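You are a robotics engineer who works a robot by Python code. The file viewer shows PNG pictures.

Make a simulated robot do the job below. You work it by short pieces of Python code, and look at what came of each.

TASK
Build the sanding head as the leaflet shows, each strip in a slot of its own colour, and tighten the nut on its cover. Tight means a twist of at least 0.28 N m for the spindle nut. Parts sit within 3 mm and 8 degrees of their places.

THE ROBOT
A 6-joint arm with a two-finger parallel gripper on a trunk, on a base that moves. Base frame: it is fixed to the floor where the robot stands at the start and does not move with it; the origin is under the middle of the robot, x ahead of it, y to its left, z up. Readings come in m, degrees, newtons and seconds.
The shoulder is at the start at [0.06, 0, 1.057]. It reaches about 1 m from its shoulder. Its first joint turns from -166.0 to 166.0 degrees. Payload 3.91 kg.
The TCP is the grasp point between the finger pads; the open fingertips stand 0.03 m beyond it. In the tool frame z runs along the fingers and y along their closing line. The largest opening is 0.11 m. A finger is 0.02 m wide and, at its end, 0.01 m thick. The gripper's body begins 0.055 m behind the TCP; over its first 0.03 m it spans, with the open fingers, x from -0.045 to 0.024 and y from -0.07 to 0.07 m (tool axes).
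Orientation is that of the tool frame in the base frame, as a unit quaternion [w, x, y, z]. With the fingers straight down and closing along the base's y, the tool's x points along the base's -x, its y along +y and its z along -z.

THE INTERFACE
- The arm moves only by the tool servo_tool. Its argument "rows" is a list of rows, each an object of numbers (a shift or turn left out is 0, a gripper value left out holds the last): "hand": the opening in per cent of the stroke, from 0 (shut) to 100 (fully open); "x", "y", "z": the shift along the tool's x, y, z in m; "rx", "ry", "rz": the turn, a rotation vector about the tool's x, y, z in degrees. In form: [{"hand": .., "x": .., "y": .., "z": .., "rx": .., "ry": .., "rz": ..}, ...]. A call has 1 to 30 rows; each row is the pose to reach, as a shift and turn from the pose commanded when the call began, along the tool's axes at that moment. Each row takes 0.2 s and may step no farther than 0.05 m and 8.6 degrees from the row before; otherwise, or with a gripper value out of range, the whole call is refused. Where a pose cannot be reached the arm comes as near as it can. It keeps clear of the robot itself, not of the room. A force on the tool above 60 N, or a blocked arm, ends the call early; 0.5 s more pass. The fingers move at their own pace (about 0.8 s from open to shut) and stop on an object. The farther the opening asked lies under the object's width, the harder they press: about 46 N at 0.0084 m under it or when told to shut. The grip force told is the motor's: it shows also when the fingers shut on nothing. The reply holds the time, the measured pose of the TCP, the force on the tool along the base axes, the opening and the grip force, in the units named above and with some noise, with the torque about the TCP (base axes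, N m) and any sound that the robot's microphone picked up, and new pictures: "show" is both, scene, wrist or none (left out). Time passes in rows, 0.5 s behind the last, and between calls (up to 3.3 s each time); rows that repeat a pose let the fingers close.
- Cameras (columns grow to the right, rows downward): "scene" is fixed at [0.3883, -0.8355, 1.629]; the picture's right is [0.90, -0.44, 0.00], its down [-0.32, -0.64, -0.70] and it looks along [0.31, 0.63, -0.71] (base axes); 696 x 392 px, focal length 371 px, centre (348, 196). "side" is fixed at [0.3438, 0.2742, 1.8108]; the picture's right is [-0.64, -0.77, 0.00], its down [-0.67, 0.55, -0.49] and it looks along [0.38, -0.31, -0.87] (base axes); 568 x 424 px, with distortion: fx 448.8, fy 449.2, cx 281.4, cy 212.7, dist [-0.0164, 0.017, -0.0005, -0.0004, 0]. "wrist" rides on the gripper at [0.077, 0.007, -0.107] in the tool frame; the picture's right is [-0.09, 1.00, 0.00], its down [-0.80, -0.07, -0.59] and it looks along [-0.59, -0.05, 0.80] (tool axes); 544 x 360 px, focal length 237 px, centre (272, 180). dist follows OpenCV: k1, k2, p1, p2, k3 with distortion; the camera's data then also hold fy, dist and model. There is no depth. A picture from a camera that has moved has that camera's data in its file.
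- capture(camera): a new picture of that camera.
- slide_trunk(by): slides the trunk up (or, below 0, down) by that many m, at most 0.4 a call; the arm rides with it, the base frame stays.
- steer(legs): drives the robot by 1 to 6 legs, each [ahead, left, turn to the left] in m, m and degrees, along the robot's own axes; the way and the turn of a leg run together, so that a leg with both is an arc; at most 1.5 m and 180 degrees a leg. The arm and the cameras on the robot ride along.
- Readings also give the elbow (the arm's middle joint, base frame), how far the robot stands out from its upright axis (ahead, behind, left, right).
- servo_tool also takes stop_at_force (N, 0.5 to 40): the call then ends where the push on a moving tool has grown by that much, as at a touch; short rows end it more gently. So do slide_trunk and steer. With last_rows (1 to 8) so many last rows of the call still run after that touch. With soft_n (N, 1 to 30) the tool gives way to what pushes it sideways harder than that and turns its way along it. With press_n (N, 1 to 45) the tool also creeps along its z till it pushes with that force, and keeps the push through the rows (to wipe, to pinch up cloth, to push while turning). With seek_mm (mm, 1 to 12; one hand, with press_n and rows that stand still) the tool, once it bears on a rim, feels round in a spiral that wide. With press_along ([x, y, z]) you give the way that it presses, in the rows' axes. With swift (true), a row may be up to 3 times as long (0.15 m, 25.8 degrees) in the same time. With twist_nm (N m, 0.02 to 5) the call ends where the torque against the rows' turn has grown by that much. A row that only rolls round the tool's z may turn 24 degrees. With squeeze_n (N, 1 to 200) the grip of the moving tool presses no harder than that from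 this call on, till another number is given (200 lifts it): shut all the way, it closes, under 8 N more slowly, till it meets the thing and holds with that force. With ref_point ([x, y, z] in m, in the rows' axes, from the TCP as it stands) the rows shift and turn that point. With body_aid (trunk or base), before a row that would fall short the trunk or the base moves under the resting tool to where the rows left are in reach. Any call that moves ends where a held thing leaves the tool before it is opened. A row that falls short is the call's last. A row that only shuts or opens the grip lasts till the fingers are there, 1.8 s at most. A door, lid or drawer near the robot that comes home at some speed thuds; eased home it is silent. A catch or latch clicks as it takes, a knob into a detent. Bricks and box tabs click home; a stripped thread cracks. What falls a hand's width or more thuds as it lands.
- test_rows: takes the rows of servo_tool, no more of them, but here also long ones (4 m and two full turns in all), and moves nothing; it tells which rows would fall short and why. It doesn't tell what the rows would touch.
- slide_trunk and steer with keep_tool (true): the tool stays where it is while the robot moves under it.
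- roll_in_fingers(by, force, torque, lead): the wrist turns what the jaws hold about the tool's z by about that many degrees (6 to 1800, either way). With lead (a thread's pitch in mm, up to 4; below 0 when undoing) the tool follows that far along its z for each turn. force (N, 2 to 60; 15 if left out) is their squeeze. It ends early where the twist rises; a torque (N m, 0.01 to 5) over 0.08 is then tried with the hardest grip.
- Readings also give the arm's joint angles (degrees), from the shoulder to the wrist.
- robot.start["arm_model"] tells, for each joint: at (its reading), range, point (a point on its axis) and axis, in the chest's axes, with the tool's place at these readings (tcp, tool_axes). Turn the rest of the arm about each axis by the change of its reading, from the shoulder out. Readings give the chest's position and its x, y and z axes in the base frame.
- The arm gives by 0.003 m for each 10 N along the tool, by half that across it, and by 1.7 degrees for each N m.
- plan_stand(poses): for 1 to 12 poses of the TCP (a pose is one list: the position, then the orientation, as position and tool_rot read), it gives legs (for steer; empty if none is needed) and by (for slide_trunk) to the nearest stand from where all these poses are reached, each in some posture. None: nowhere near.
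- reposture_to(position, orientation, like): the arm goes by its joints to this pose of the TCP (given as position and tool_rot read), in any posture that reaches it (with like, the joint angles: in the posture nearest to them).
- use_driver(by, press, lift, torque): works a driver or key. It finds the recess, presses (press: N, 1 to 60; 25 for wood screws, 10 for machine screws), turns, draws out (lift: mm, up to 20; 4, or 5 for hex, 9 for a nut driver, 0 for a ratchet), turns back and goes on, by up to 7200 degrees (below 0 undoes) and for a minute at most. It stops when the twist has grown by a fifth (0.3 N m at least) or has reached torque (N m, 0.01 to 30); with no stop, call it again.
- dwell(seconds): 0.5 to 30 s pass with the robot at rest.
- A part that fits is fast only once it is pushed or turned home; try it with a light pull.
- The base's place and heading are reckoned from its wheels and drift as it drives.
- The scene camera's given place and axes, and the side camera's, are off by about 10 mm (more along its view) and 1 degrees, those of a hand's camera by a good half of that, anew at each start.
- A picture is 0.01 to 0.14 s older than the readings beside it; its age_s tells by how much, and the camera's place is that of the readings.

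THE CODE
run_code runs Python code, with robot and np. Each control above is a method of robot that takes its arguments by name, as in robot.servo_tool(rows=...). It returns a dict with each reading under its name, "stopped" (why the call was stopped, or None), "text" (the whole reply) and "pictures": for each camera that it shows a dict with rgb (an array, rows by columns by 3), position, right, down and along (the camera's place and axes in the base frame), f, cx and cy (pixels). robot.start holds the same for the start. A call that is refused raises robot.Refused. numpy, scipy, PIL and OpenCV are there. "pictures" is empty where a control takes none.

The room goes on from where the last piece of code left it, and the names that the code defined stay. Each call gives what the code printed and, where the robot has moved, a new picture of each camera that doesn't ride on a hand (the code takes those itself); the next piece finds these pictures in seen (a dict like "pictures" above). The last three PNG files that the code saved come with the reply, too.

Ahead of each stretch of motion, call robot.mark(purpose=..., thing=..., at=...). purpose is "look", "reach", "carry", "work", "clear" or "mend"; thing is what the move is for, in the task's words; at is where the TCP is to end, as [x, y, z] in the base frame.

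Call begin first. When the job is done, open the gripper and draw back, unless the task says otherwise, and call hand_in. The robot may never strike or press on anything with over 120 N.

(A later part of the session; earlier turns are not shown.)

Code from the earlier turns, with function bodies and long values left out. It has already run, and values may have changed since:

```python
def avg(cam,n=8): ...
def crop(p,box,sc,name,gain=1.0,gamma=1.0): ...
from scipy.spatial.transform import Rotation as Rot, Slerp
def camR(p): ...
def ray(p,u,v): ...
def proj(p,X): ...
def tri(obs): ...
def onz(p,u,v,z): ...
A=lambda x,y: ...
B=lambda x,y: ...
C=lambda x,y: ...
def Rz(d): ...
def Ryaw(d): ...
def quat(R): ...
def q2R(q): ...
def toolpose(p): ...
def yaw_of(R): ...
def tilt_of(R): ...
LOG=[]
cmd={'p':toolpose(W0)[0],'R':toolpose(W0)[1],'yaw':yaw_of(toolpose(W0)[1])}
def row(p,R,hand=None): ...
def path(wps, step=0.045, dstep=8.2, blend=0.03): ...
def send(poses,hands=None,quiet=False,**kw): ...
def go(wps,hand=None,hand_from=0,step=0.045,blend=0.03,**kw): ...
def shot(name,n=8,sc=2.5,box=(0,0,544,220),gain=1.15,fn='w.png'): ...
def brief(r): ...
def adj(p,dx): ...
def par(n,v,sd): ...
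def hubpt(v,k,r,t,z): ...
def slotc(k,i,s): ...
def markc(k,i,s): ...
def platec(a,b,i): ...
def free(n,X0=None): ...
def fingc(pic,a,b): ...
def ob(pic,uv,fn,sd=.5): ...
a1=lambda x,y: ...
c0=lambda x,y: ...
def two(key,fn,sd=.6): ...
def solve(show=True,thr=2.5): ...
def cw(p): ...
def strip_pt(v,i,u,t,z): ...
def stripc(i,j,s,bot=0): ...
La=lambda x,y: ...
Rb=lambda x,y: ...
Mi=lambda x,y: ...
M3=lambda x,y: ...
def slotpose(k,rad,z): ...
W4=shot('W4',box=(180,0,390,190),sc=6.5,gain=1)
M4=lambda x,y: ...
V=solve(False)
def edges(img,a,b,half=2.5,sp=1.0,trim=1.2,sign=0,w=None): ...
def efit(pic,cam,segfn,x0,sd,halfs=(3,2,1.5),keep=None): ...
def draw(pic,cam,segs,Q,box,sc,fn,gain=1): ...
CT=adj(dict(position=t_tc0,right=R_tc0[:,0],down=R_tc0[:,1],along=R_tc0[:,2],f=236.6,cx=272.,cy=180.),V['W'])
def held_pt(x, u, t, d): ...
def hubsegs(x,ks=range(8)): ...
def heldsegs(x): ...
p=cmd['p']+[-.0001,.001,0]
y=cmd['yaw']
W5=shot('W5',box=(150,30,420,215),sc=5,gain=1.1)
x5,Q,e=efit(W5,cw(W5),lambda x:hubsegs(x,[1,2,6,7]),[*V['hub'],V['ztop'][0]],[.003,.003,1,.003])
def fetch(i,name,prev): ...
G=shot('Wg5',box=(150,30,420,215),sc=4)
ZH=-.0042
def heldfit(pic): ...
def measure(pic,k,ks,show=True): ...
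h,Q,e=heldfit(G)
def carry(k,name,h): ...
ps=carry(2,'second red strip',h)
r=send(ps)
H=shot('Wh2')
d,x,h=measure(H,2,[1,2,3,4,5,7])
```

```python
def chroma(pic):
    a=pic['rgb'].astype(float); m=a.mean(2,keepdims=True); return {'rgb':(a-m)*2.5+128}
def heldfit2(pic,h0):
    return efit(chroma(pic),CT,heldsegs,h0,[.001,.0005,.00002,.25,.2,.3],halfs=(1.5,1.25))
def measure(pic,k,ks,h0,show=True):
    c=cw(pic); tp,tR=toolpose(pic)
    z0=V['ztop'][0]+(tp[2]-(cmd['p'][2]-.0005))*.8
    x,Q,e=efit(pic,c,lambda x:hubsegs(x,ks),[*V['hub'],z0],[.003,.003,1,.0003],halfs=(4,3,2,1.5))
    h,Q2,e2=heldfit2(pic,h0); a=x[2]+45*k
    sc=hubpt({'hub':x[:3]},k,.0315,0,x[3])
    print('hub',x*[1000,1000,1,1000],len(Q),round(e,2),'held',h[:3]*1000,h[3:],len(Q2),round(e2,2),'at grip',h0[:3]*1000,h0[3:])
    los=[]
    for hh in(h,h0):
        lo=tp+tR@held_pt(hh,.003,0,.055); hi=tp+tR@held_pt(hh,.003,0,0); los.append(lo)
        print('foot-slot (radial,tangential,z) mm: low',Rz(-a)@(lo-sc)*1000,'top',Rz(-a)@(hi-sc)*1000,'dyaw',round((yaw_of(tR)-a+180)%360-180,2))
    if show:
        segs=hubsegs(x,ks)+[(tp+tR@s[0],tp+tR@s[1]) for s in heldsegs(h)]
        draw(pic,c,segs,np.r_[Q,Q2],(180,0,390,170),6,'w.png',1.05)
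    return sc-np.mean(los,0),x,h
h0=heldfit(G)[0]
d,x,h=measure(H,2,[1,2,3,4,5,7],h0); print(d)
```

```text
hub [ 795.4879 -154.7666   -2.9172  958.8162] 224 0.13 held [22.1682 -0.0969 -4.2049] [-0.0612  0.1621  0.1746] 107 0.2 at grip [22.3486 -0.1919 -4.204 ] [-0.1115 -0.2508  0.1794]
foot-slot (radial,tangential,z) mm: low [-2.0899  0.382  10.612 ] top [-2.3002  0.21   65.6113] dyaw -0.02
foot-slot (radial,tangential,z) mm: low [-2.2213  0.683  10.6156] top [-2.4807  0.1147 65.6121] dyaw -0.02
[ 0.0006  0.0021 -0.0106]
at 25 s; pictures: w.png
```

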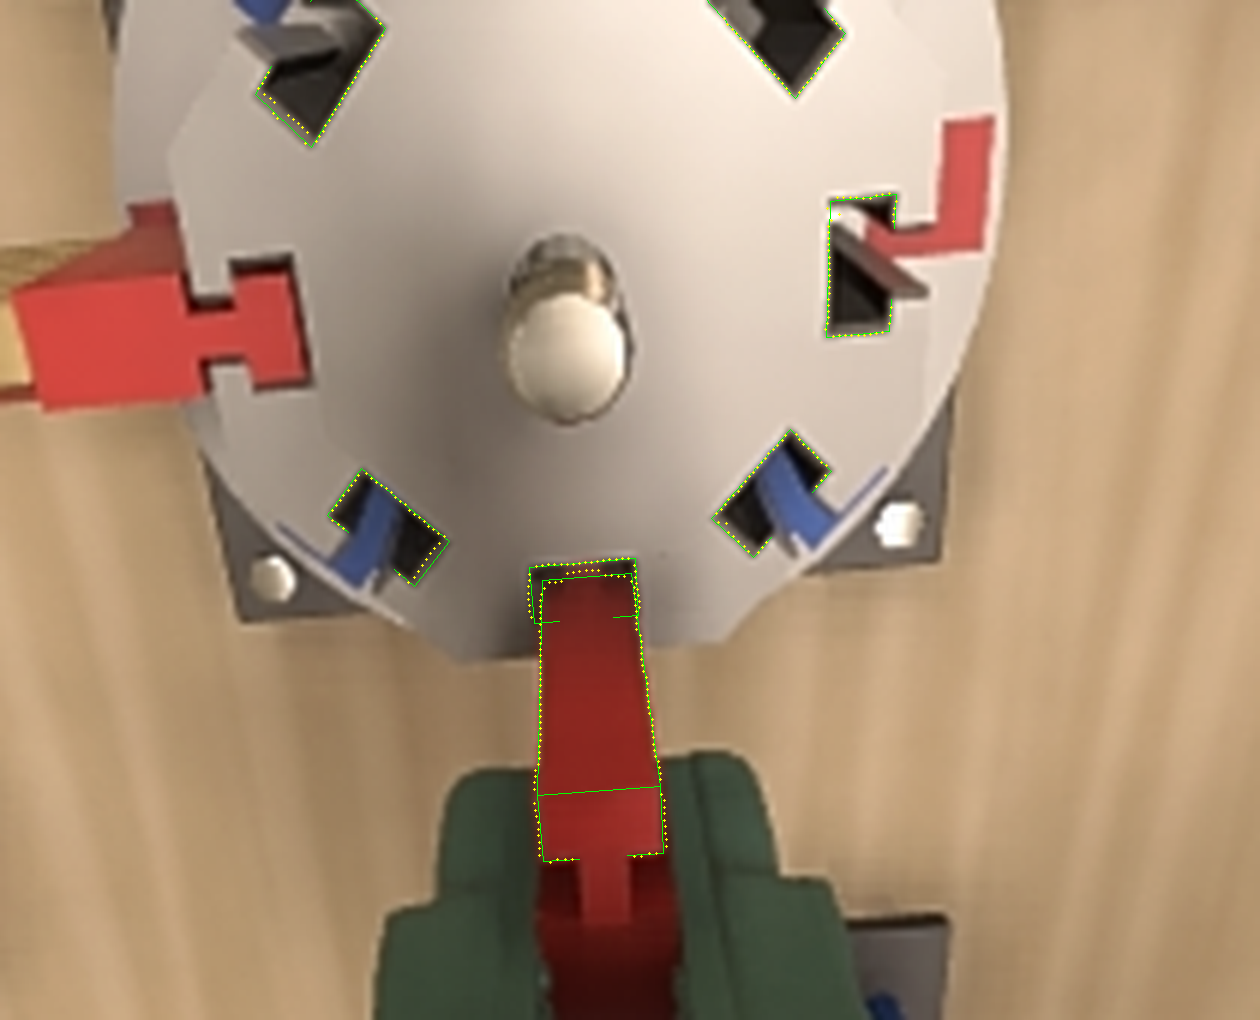

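```python
CORR={0:np.array([.8475,-.1582])-slotpose(0,.0285+.0215,0)[:2]}
def insert(k,name,d,h0):
    p=cmd['p']+[d[0],d[1],0]; y=cmd['yaw']
    CORR[k]=p[:2]-slotpose(k,.0285+held_pt(h0,0,0,.055)[0],0)[:2]
    robot.mark(purpose='carry',thing=name,at=[float(p[0]),float(p[1]),0.951])
    ps=[(p[0],p[1],z,y) for z in [1.0175,1.015,1.012,1.008,1.0,0.99,0.98,0.97,0.96,0.956,0.953,0.951,0.949,0.9475]]
    r=send(ps,stop_at_force=6)
    if r['stopped']: cmd['p'][2]=(r['tp'][2]+r['position'][2])/2+.0004
    return r
def brief(r):
    print('t',r['t'],'pos',r['position'],'F',r['wrist_force'],'T',r['torque'],'w',r['gripper_width'],'g',r['grip_force'],'J',r['joint angles'],'stopped',r['stopped'])
    ex={k:v for k,v in r.items() if k not in robot.start and k not in('text','pictures','tp','tR') and not k.startswith(('joints allow','stopped in'))}
    if ex: print('   ',ex)
r=insert(2,'second red strip',d,h0); print(CORR)
I=shot('Wi2',box=(130,20,430,215),sc=4)
```

```text
t 29.5 pos [0.7995, -0.105, 0.9518] F [-1.8, 0.4, 0.0] T [-0.03, 0.02, -0.05] w 0.0108 g 46.6 J [-17.6, 36.5, 0.0, 94.6, 0.2, 49.1, -69.5] stopped stopped in row 14: the force on the tool changed by as much as was asked; the commanded pose now lies on the row's line, as far along as the tool got
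   cmd [ 0.7993 -0.1038  0.9475] 87.17 cam-based [ 0.7992 -0.105   0.9515] 86.95 [-0.313   0.2194]
{0: array([0.0014, 0.0009]), 2: array([0.0006, 0.0021])}
at 30 s; pictures: scene, side, w.png
```

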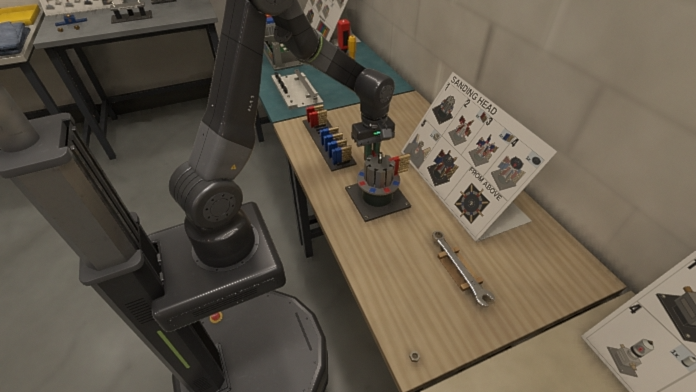

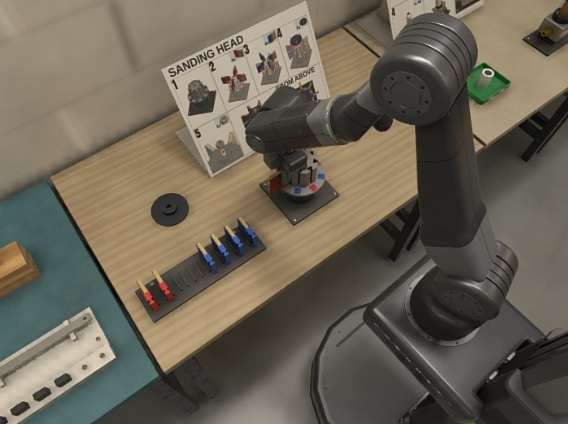

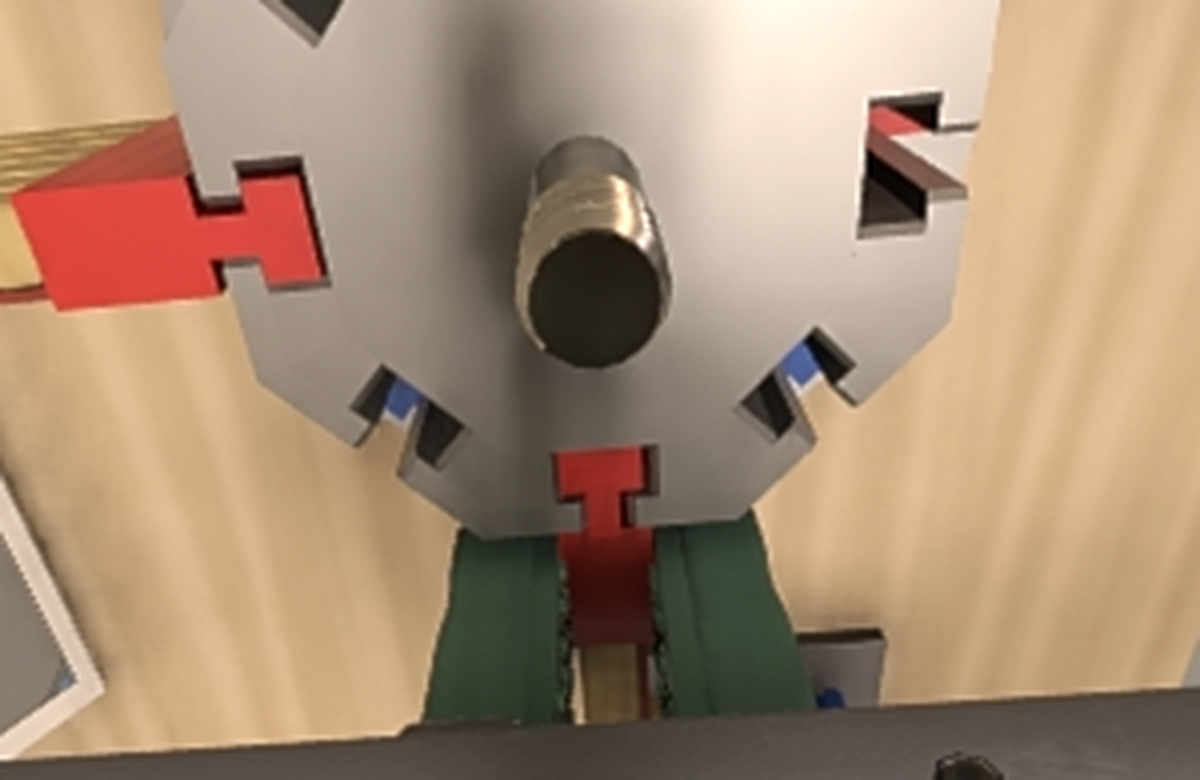

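```python
print(np.array([tilt_of(l['tR']) for l in LOG]).T, np.array([l['tp']-l['cmd']['p'] for l in LOG]).T*1000,sep='\n')
def fetch(i,name,prev,fix=None):
    robot.mark(purpose='clear',thing=prev,at=[float(cmd['p'][0]),float(cmd['p'][1]),float(cmd['p'][2])])
    c=(*cmd['p'],cmd['yaw'])
    send([c],[21],quiet=True)
    if fix is not None: cmd['R']=fix@cmd['R']
    g=strip_pt(V,i,.0236,0,0)+[0,-.0001,0]; ya=V['rack'][2]
    robot.mark(purpose='reach',thing=name,at=[float(g[0]),float(g[1]),0.88])
    ps=list(path([(c[0],c[1],1.055,c[3]),(c[0]*.5+g[0]*.5,c[1]*.5+g[1]*.5,1.04,c[3]*.5+ya*.5),(g[0],g[1],0.965,ya),(g[0],g[1],0.88,ya)],blend=.03))
    if len(ps)<=28: r=send(ps+[ps[-1]]*2,[None]*(len(ps)+1)+[0])
    else:
        r=send(ps)
        if r['stopped'] is None: r=send([ps[-1]],[0])
    return r
r=fetch(6,'third red strip','second red strip',Rot.from_euler('y',0.25,degrees=True).as_matrix())
G=shot('Wg6',box=(150,30,420,215),sc=3); h0=heldfit(G)[0]; print(h0)
```

```text
[[-0.0483 -0.1636 -0.1565 -0.3205 -0.1766 -0.3108 -0.3619 -0.3329 -0.313 ]
 [ 0.0783 -0.1611  0.0352 -0.0282  0.075   0.0684 -0.1061  0.1754  0.2194]]
[[ 0.0901 -1.2337 -1.0251 -1.3429 -2.2714  0.4787 -0.0744 -1.0861 -0.1398]
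 [ 0.3943  0.4888 -0.1771 -0.3434 -0.7362 -0.1376  0.9704 -0.4929 -1.1583]
 [-0.3789 -0.6877 -1.6154 -1.0212 -0.0495 -0.1265  0.7386  1.2731 -0.5326]]
t 34.8 pos [0.7697, 0.2597, 0.8799] F [-0.6, -0.9, -0.4] T [0.0, -0.02, 0.02] w 0.0108 g 46.3 J [-52.5, 57.6, 0.0, 66.7, -0.2, 55.6, 55.0] stopped None
    {'mean force': [0.3, -0.07, 0.09]}
   cmd [0.77   0.2604 0.88  ] -2.74 cam-based [0.7692 0.2607 0.8778] -2.47 [ 0.2601 -0.0287]
[ 0.0218 -0.0001 -0.0042  0.6953 -0.032   0.0311]
at 35 s; pictures: scene, side, w.png
```

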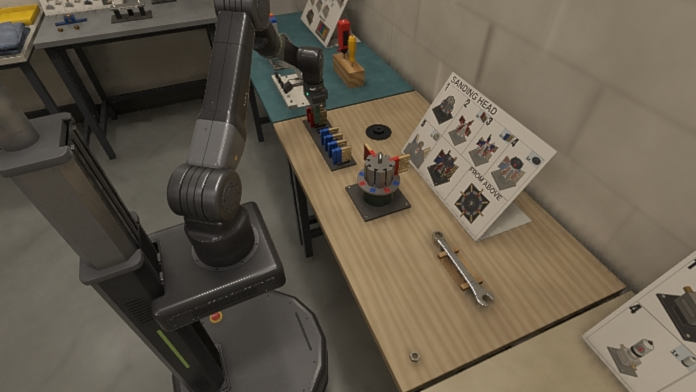

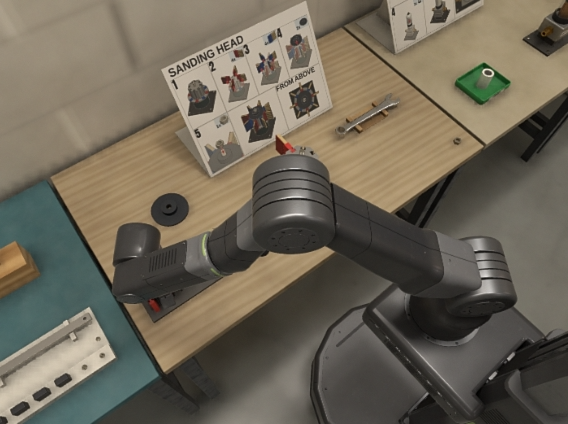

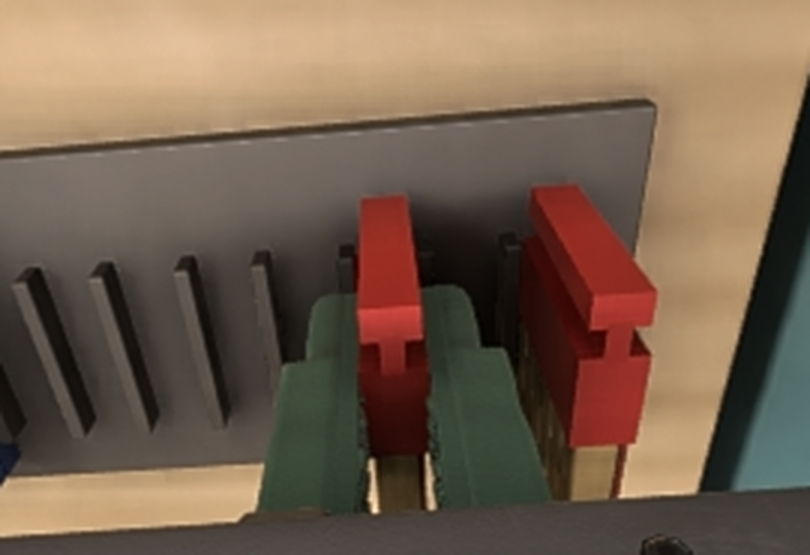

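```python
def corr(k):
    A_=[];b=[]
    for kk,c in CORR.items(): A_.append(np.c_[np.eye(2),Rz(45*kk)[:2,:2]]); b.append(c)
    so=np.linalg.lstsq(np.vstack(A_),np.concatenate(b),rcond=None)[0]
    return np.c_[np.eye(2),Rz(45*k)[:2,:2]]@so
def carry(k,name,h):
    T=np.array(slotpose(k,.0285+held_pt(h,0,0,.055)[0],1.019)); T[:2]+=corr(k); c=(*cmd['p'],cmd['yaw'])
    robot.mark(purpose='carry',thing=name,at=[float(T[0]),float(T[1]),1.019])
    ps=path([(c[0],c[1],0.985,c[3]),(c[0]*.5+T[0]*.5,c[1]*.5+T[1]*.5,1.065,c[3]*.5+T[3]*.5),(T[0],T[1],1.06,T[3]),T],blend=.03)
    assert len(ps)<=30,len(ps)
    t=robot.test_rows(rows=[row(q[:3],Ryaw(q[3])) for q in ps]); print(len(ps),t['text'])
    assert 'every row is in reach' in t['text']
    return send(ps)
ZH=-(.8833-(r['tp'][2]+r['position'][2]+.8795)/3); h0=heldfit(G)[0]
r=carry(4,'third red strip',h0)
H=shot('Wh4'); d,x,h=measure(H,4,[1,3,4,5,6,7],h0)
```

```text
26 every row is in reach
t 40.4 pos [0.7446, -0.1547, 1.0182] F [-0.1, 0.0, -0.6] T [-0.02, 0.01, 0.01] w 0.0108 g 46.1 J [-13.5, 23.5, 0.0, 101.7, -0.2, 54.7, -163.7] stopped None
   cmd [ 0.7447 -0.1527  1.019 ] 177.17 cam-based [ 0.7432 -0.1538  1.0182] 177.27 [ 0.0135 -0.1311]
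hub [ 793.5996 -156.7644   -2.7335  958.2784] 214 0.11 held [21.4679 -0.0784 -4.2539] [0.9105 0.1828 0.014 ] 103 0.4 at grip [21.8365 -0.1388 -4.2537] [ 0.6864 -0.0315  0.0318]
foot-slot (radial,tangential,z) mm: low [-0.4214 -0.713   9.099 ] top [ 0.4716 -0.6627 64.0918] dyaw 0.01
foot-slot (radial,tangential,z) mm: low [-0.5747 -0.5684  9.1077] top [ 0.1032 -0.7239 64.1033] dyaw 0.01
at 40 s; pictures: scene, side, w.png
```

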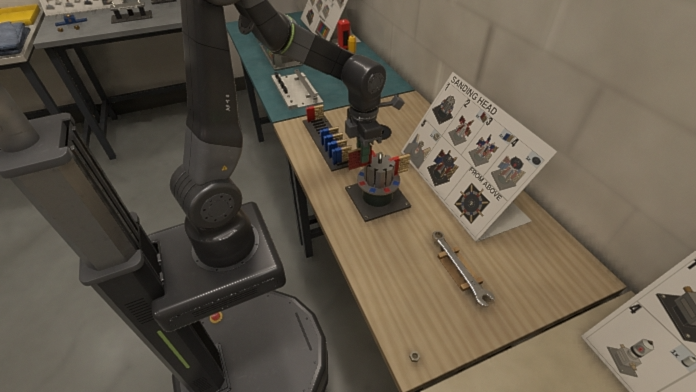

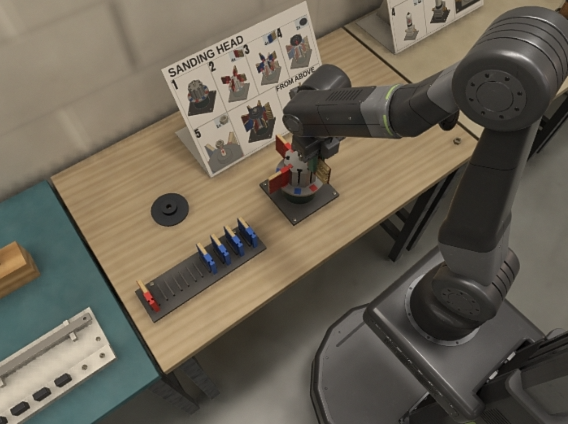

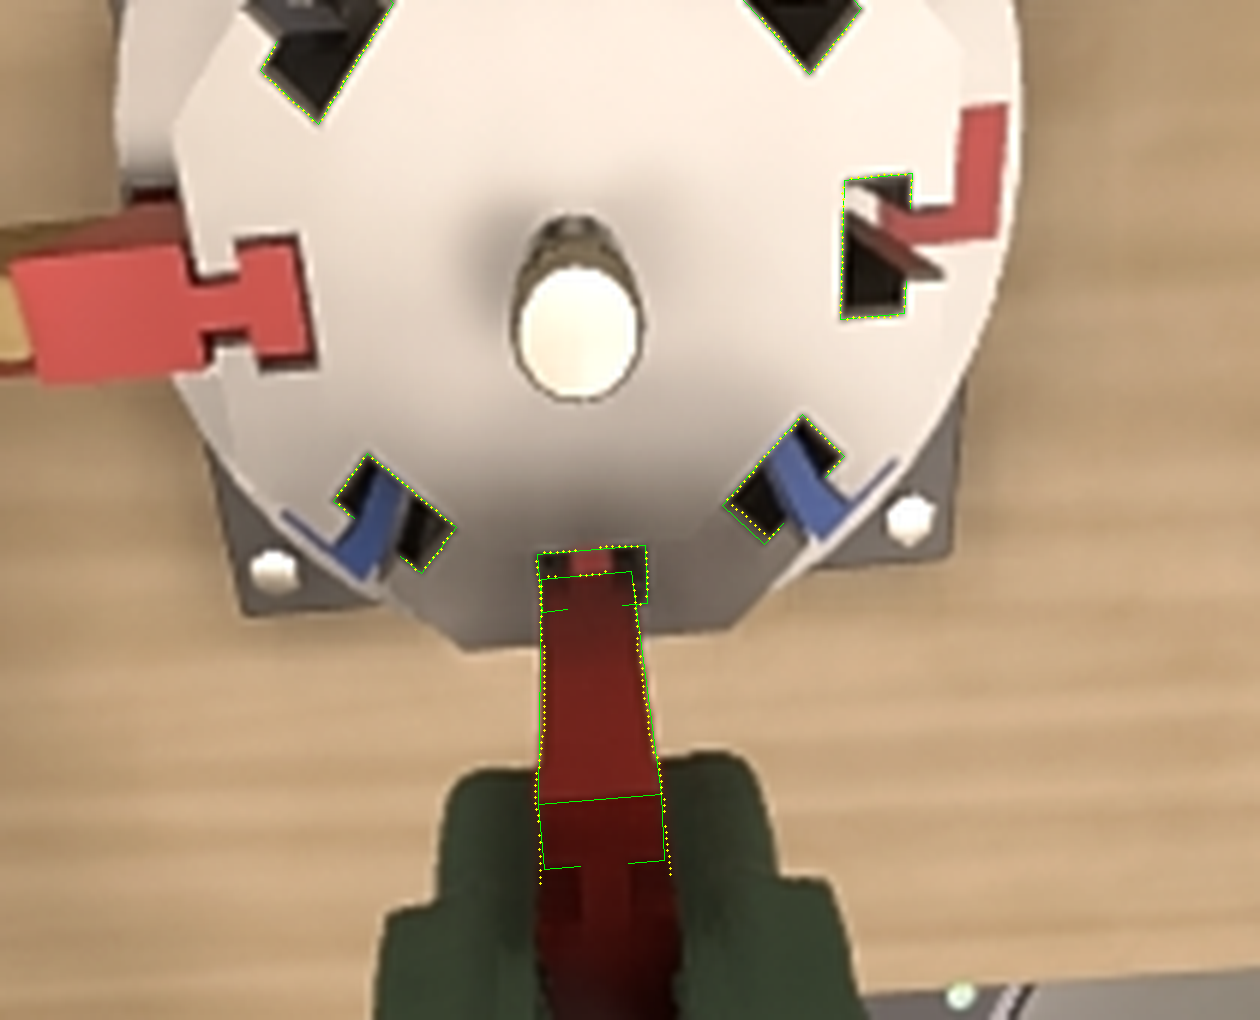

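```python
r=insert(4,'third red strip',d,h0)
I=shot('Wi4',box=(130,20,430,215),sc=3.5,gain=1.3)
```

```text
t 44.6 pos [0.7443, -0.1535, 0.9503] F [-1.4, -0.7, 1.9] T [0.03, 0.13, 0.01] w 0.0108 g 46.2 J [-13.5, 31.1, 0.0, 105.2, -0.2, 43.7, -163.6] stopped stopped in row 14: the force on the tool changed by as much as was asked; the commanded pose now lies on the row's line, as far along as the tool got
   cmd [ 0.7441 -0.1533  0.9475] 177.17 cam-based [ 0.7419 -0.1538  0.9511] 177.07 [-0.1632 -0.2095]
at 45 s; pictures: scene, side, w.png
```

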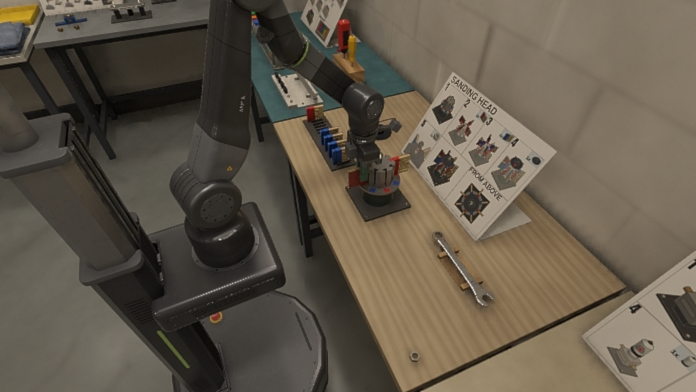

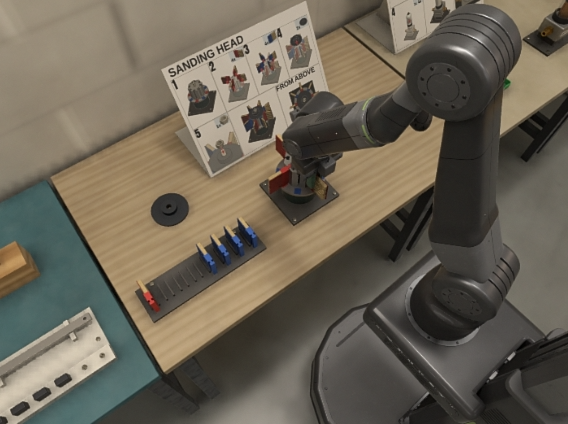

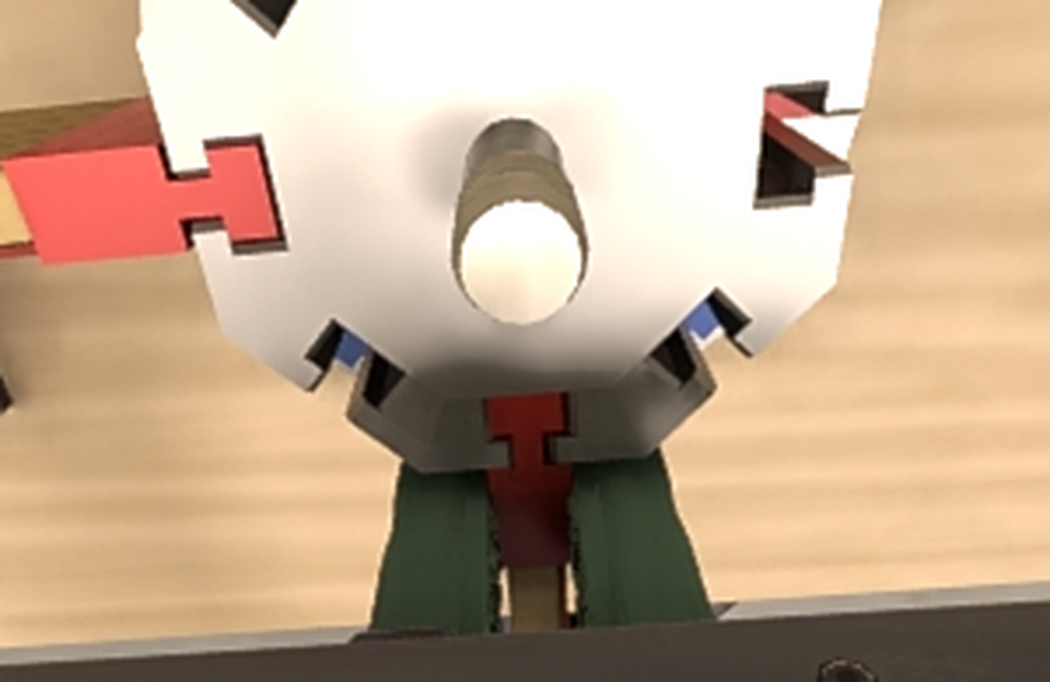

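```python
def cycle(i,k,name,prev,ks):
    global ZH,h0,G,H,d,x,h,r
    r=fetch(i,name,prev)
    G=shot(f'Wg{i}',box=(150,30,420,215),sc=3,fn='a.png')
    ZH=-(.8833-(r['tp'][2]+r['position'][2]+.8795)/3); h0,Q,e=heldfit(G); print('held',h0,e)
    assert r['stopped'] is None and .0095<r['gripper_width']<.012 and e<.35 and abs(h0[0]-.0225)<.002 and abs(h0[3])<1.3
    r=carry(k,name,h0)
    H=shot(f'Wh{k}'); d,x,h=measure(H,k,ks,h0)
cycle(7,-2,'fourth red strip','third red strip',[1,3,5,6,7])
```

```text
t 52.1 pos [0.7727, 0.297, 0.8776] F [-1.3, -0.1, 0.3] T [0.02, 0.01, 0.0] w 0.011 g 46.2 J [-54.3, 60.5, 0.0, 60.2, -0.2, 58.9, 57.1] stopped None
    {'mean force': [0.18, 0.09, -0.26]}
   cmd [0.7719 0.2983 0.88  ] -2.74 cam-based [0.7709 0.2983 0.8787] -2.8 [0.36   0.1522]
held [ 0.0218  0.     -0.0047  0.8778  0.2556  0.0413] 0.27894437858733423
16 every row is in reach
t 55.9 pos [0.7941, -0.2084, 1.019] F [-0.4, 0.1, 0.4] T [0.0, -0.02, 0.0] w 0.011 g 45.5 J [-5.1, 28.9, 0.0, 93.2, -0.3, 58.0, 97.9] stopped None
   cmd [ 0.7938 -0.2081  1.019 ] -92.83 cam-based [ 0.7934 -0.2077  1.0181] -92.71 [-0.0328 -0.3294]
hub [ 794.67   -158.1654   -2.6675  956.875 ] 169 0.11 held [21.7241 -0.0023 -4.7209] [0.9697 0.1864 0.0466] 110 0.22 at grip [21.8104  0.0499 -4.7201] [0.8778 0.2556 0.0413]
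foot-slot (radial,tangential,z) mm: low [-1.3284  0.8588 10.8389] top [-0.7147  1.0533 65.8352] dyaw -0.04
foot-slot (radial,tangential,z) mm: low [-1.3265  0.8447 10.8417] top [-0.8008  1.1058 65.8386] dyaw -0.04
at 56 s; pictures: scene, side, a.png, w.png
```

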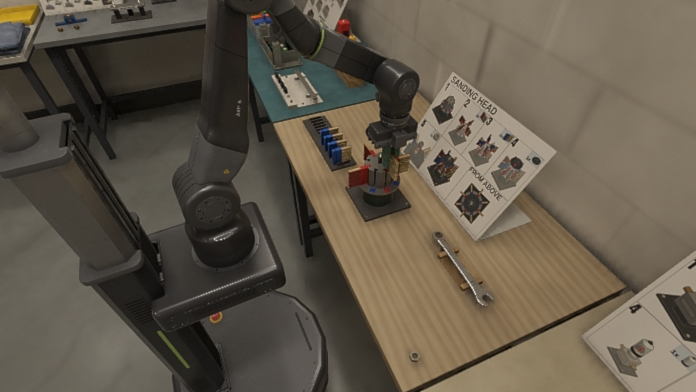

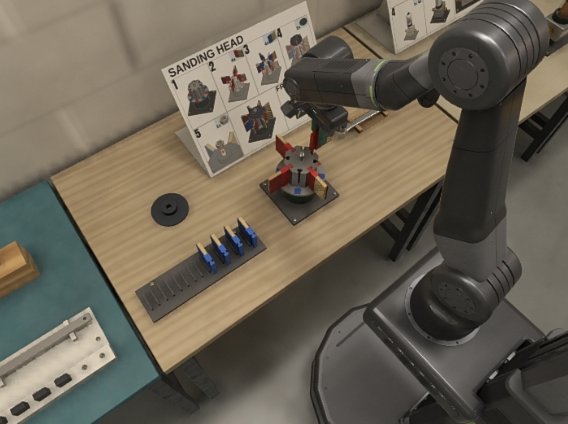

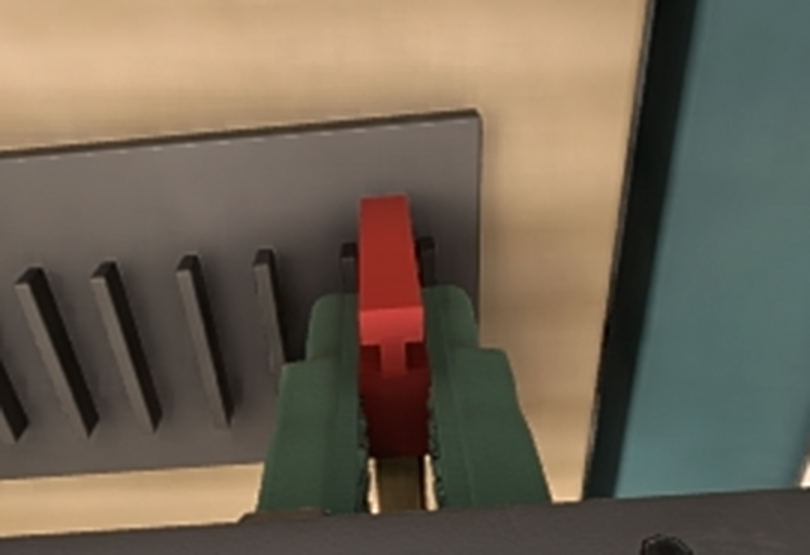

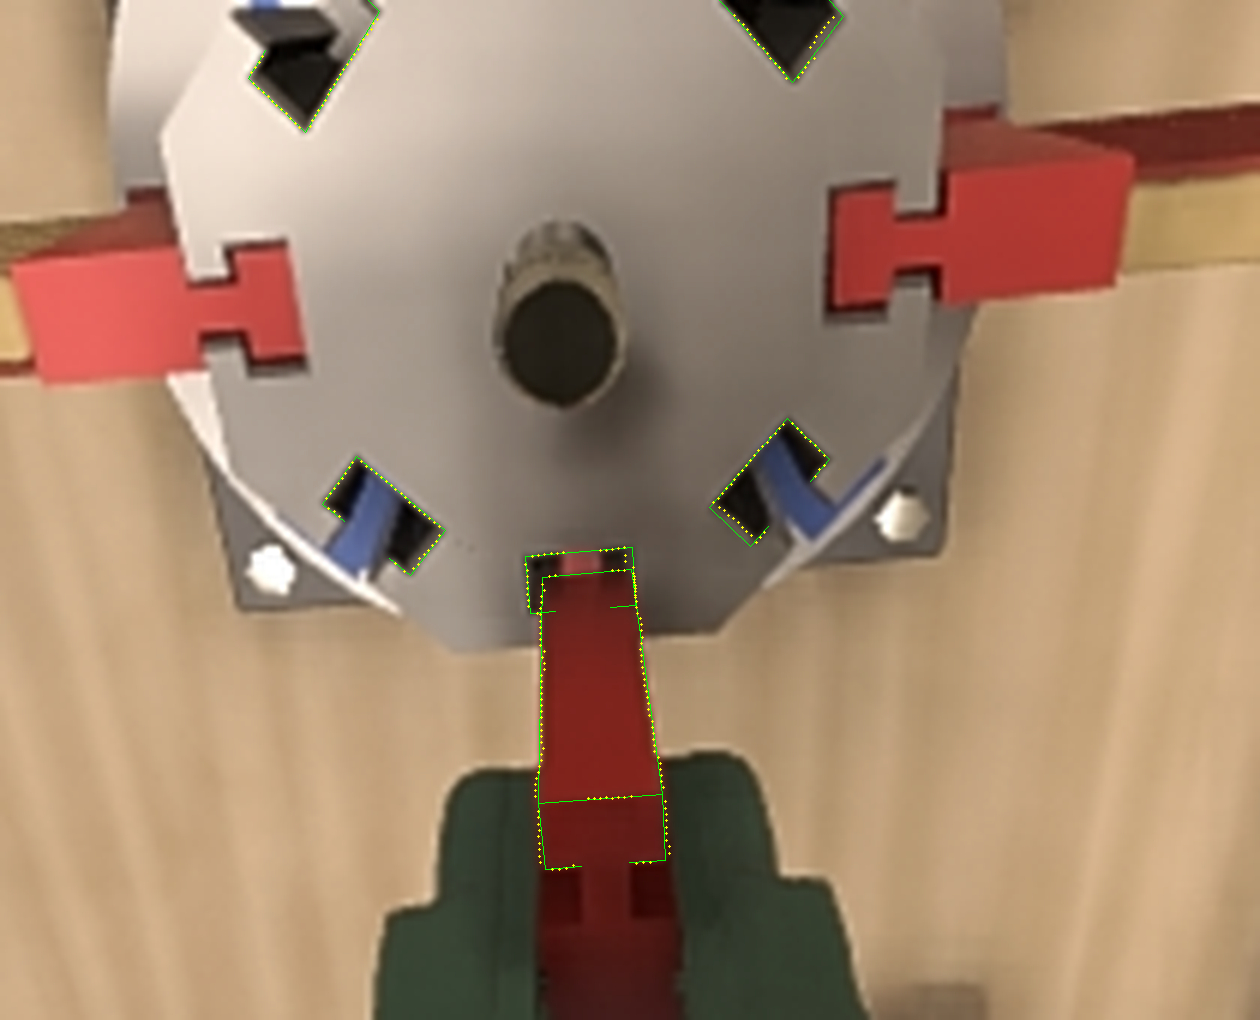

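```python
r=insert(-2,'fourth red strip',d*.92,h0)
I=shot('Wi6',box=(130,20,430,215),sc=3.5,gain=1.2)
```

```text
t 60.3 pos [0.7932, -0.2108, 0.9508] F [0.3, -0.8, -0.3] T [0.03, 0.0, 0.0] w 0.011 g 45.9 J [-4.9, 35.5, 0.0, 96.9, -0.3, 47.6, 97.7] stopped stopped in row 14: the force on the tool changed by as much as was asked; the commanded pose now lies on the row's line, as far along as the tool got
   cmd [ 0.793  -0.2093  0.9475] -92.83 cam-based [ 0.792  -0.2084  0.9491] -92.7 [-0.1698 -0.3489]
at 60 s; pictures: scene, side, w.png
```

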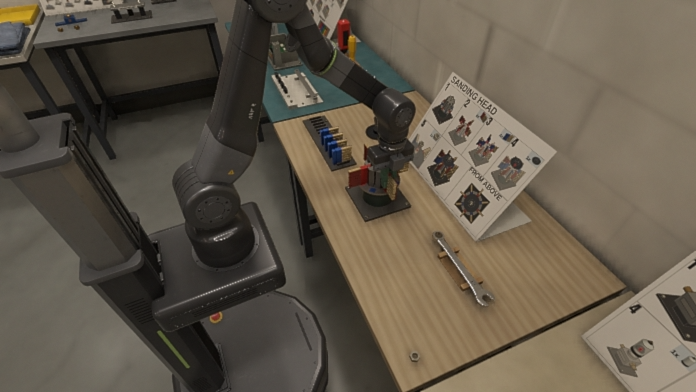

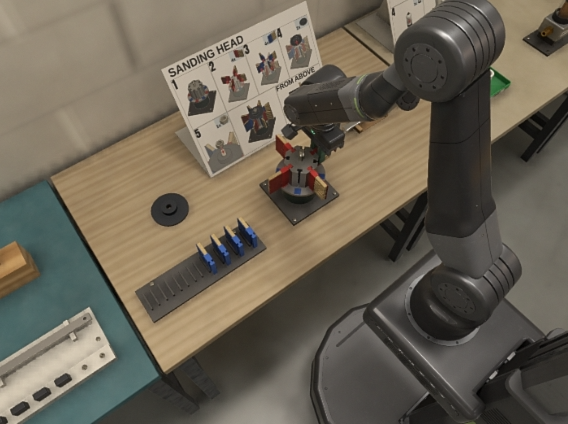

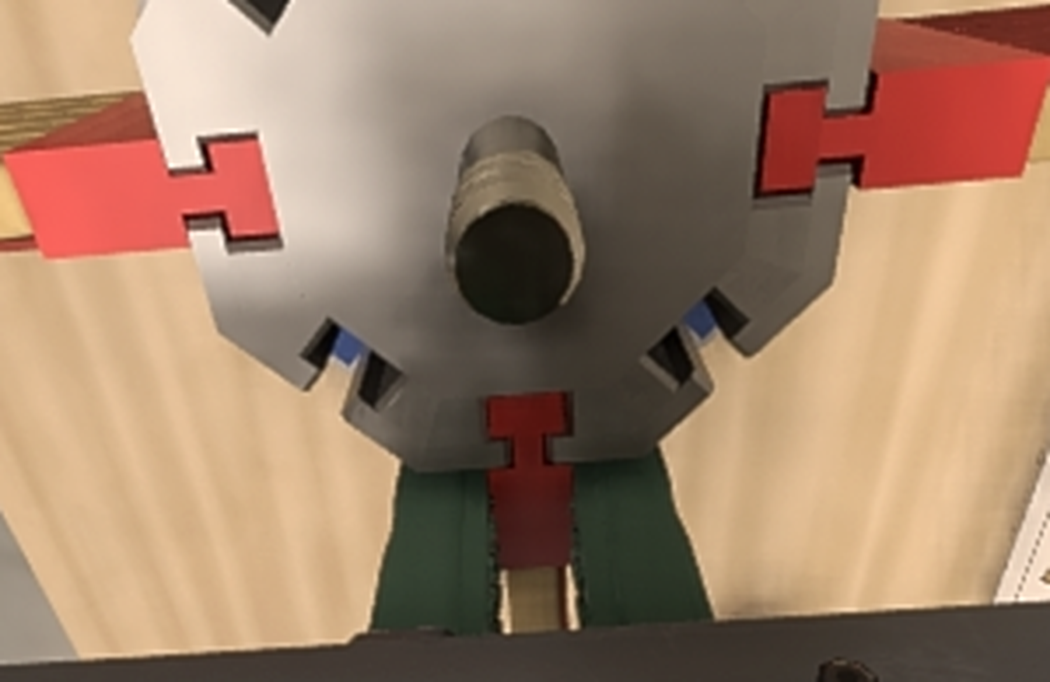

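```python
for ks in([1,3,5,6,7],[0,4,6],range(8)):
    print(efit(H,cw(H),lambda x:hubsegs(x,ks),[*V['hub'],x[3]],[.003,.003,1,.0003],halfs=(4,3,2,1.5))[0]*[1000,1000,1,1000])
def clearance(ps,held):
    ps=np.array(ps); t=np.linspace(0,len(ps)-1,len(ps)*5); P=np.c_[tuple(np.interp(t,np.arange(len(ps)),ps[:,j]) for j in range(4))]
    loc=[(a,b,-.03) for a in(-.01,.01) for b in(-.03,0,.03)]+([(a,0,-.056) for a in np.linspace(-.023,.043,8)] if held else [])
    out=[]
    for q in P:
        W_=q[:3]+np.array(loc)@Rz(q[3]).T; rr=np.linalg.norm(W_[:,:2]-V['hub'][:2],axis=1)
        out.append(min(np.hypot(np.maximum(rr-.095,0),np.maximum(W_[:,2]-.958,0)).min(),np.hypot(np.maximum(rr-.012,0),np.maximum(W_[:,2]-.991,0)).min()))
    return np.round(np.array(out).reshape(-1,5).min(1)*1000)
sv=dict(cmd)
for i,k in[(0,1),(1,3),(2,-3),(3,-1)]:
    g=strip_pt(V,i,.0236,0,.88); cmd.update(p=g,yaw=-2.74); c=(*g,-2.74); T=slotpose(k,.0515,1.019)
    print(i,k,clearance(path([(c[0],c[1],0.985,c[3]),(c[0]*.5+T[0]*.5,c[1]*.5+T[1]*.5,1.065,c[3]*.5+T[3]*.5),(T[0],T[1],1.06,T[3]),T],blend=.03),True))
cmd.update(sv); c=(*cmd['p'],cmd['yaw']); g=strip_pt(V,0,.0236,0,.88); ya=-2.74
print(clearance(path([(c[0],c[1],1.055,c[3]),(c[0]*.5+g[0]*.5,c[1]*.5+g[1]*.5,1.04,c[3]*.5+ya*.5),(g[0],g[1],0.965,ya),(g[0],g[1],0.88,ya)],blend=.03),False))
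```

```text
[ 794.6681 -158.1704   -2.6655  956.8374]
[ 794.6452 -158.092    -2.6851  956.8533]
[ 794.6587 -158.1552   -2.6722  956.8244]
0 1 [66. 62. 47. 45. 44. 45. 47. 25. 16.  5.]
1 3 [103. 100.  92.  83.  74.  68.  65.  65.  58.  56.  54.  51.  50.  49.  49.  48.  41.  32.  24.  16.   5.]
2 -3 [140. 135. 122. 106.  93.  76.  57.  42.  38.  39.  46.  49.  39.  36.  36.  35.  28.  19.  16.  14.   5.]
3 -1 [178. 172. 147. 115.  88.  70.  52.  50.  43.  20.  11.   9.   5.]
[ 0. 27. 32. 28. 26. 25. 30. 41. 34. 21. 16. 21. 40. 58. 66. 66.]
at 60 s; pictures: none, as the robot has not moved
```

```python
def carry(k,name,h):
    T=np.array(slotpose(k,.0285+held_pt(h,0,0,.055)[0],1.019)); T[:2]+=corr(k); c=(*cmd['p'],cmd['yaw'])
    robot.mark(purpose='carry',thing=name,at=[float(T[0]),float(T[1]),1.019])
    zz=1.072 if k<0 else 1.058
    ps=path([(c[0],c[1],0.985,c[3]),(c[0]*.5+T[0]*.5,c[1]*.5+T[1]*.5,zz,c[3]*.5+T[3]*.5),(T[0],T[1],zz,T[3]),T],blend=.03)
    assert len(ps)<=30,len(ps)
    t=robot.test_rows(rows=[row(q[:3],Ryaw(q[3])) for q in ps]); print(len(ps),t['text'])
    assert 'every row is in reach' in t['text']
    return send(ps)
cycle(0,1,'first blue strip','fourth red strip',range(8))
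```

```text
t 65.4 pos [0.7601, 0.0305, 0.8776] F [0.8, 0.1, 0.0] T [0.08, 0.02, -0.01] w 0.0108 g 46.0 J [-35.3, 45.1, 0.0, 95.8, -0.1, 39.1, 37.8] stopped None
    {'mean force': [-0.06, 0.35, -0.05]}
   cmd [0.7592 0.0318 0.88  ] -2.74 cam-based [0.7585 0.0308 0.878 ] -2.57 [ 0.0543 -0.1104]
held [ 0.0231 -0.0001 -0.0049  0.3456 -0.2656  0.1014] 0.2000633245768374
10 every row is in reach
t 67.9 pos [0.8365, -0.1213, 1.0193] F [0.1, 1.1, -1.1] T [0.01, -0.01, 0.02] w 0.0108 g 46.2 J [-14.5, 33.5, 0.0, 85.5, 0.1, 60.8, -27.7] stopped None
   cmd [ 0.836  -0.1203  1.019 ] 42.17 cam-based [ 0.8343 -0.1209  1.0183] 42.26 [0.2281 0.1342]
hub [ 795.8648 -155.5978   -2.7378  957.1331] 251 0.13 held [22.8504 -0.0799 -4.9416] [0.4176 0.0054 0.1019] 102 0.17 at grip [23.0819 -0.1393 -4.9397] [ 0.3456 -0.2656  0.1014]
foot-slot (radial,tangential,z) mm: low [ 0.2384 -0.3548 10.9531] top [ 0.3905 -0.2981 65.9529] dyaw -0.0
foot-slot (radial,tangential,z) mm: low [ 0.0762 -0.1541 10.9542] top [ 0.159  -0.3574 65.9538] dyaw -0.0
at 68 s; pictures: scene, side, a.png, w.png
```

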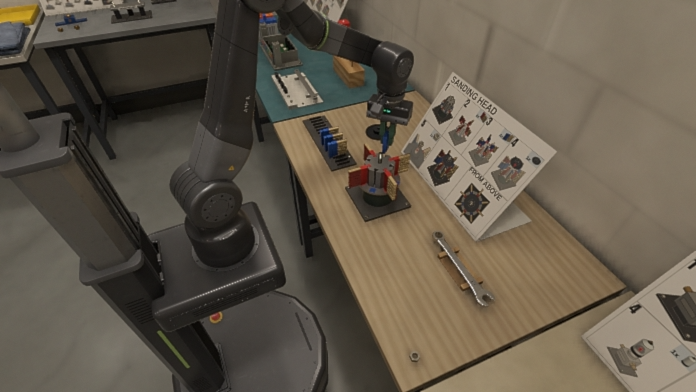

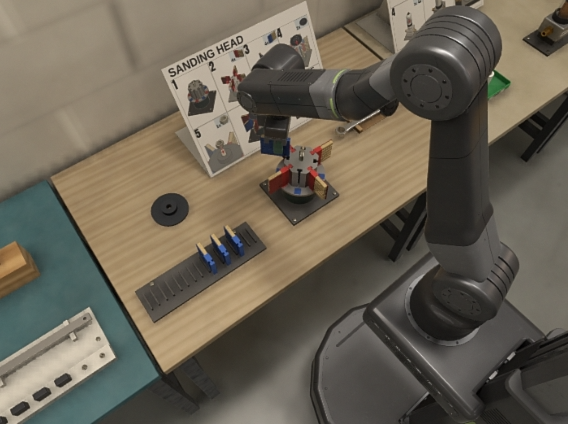

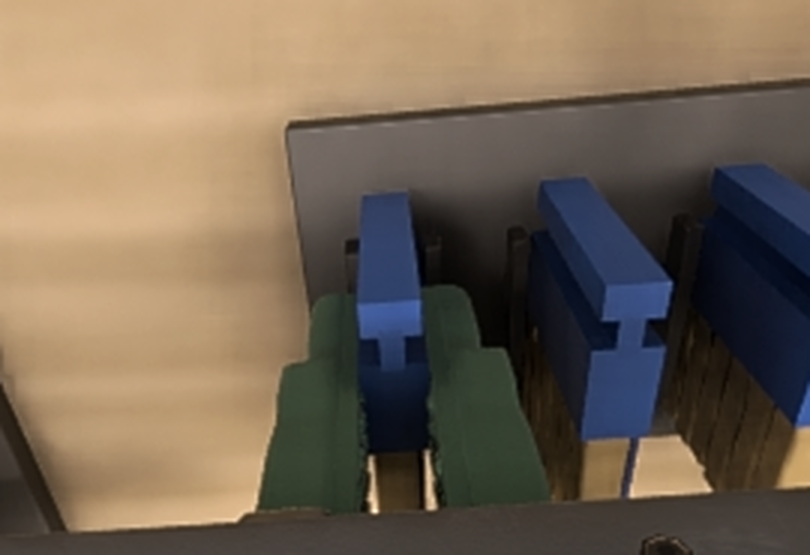

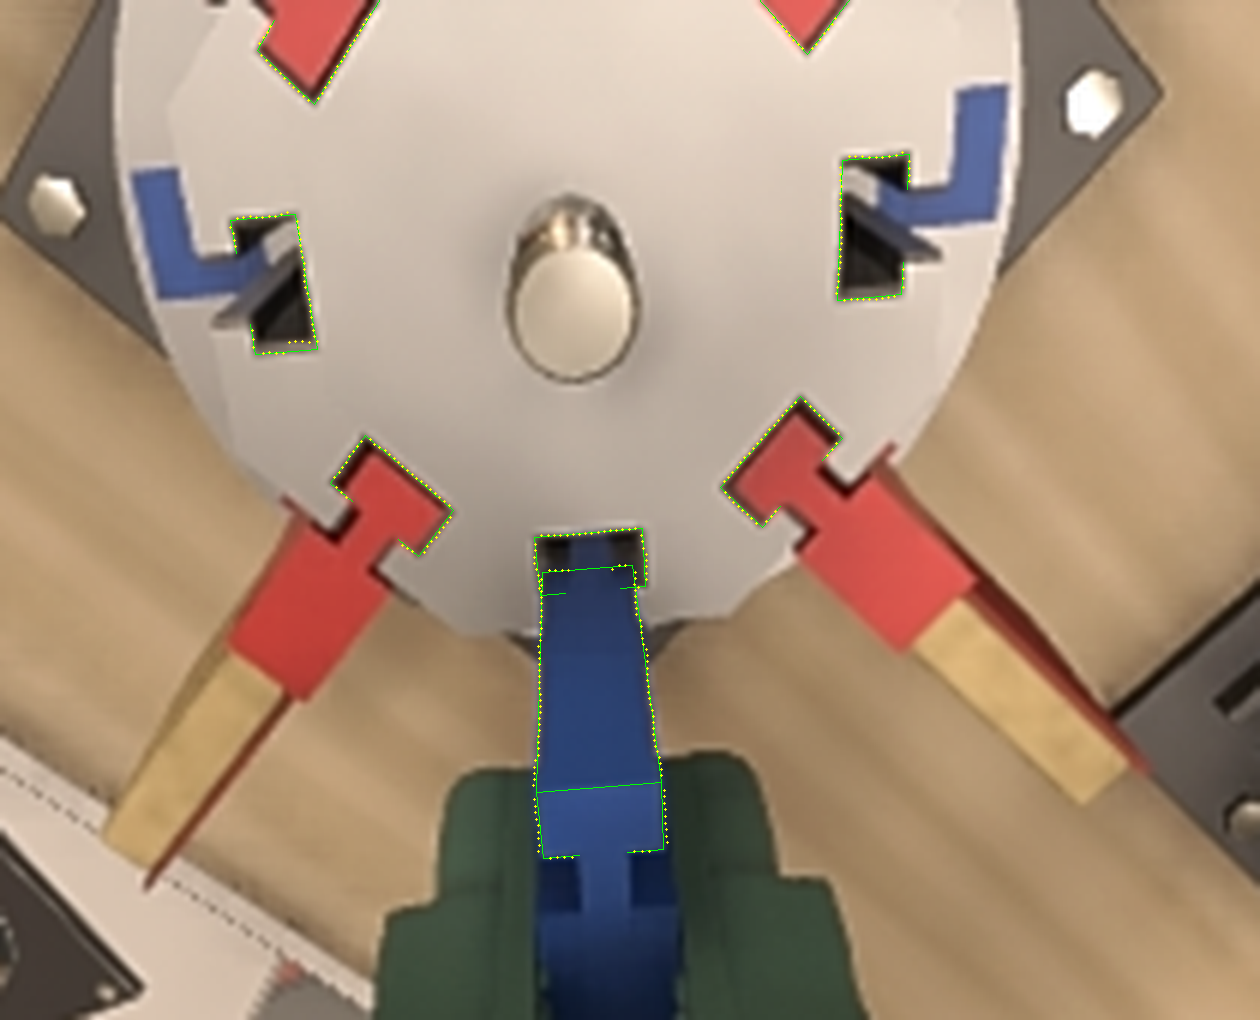

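```python
r=insert(1,'first blue strip',d,h0)
I=shot('Wi1',box=(130,20,430,215),sc=3.5,gain=1.2)
```

```text
t 72.2 pos [0.8349, -0.1213, 0.9504] F [0.5, -0.8, -1.2] T [-0.02, 0.02, -0.01] w 0.0108 g 45.6 J [-14.6, 39.6, 0.0, 88.9, 0.1, 51.4, -27.6] stopped stopped in row 14: the force on the tool changed by as much as was asked; the commanded pose now lies on the row's line, as far along as the tool got
   cmd [ 0.8357 -0.1203  0.9475] 42.17 cam-based [ 0.8338 -0.1205  0.9505] 42.04 [0.0247 0.2216]
at 72 s; pictures: scene, side, w.png
```

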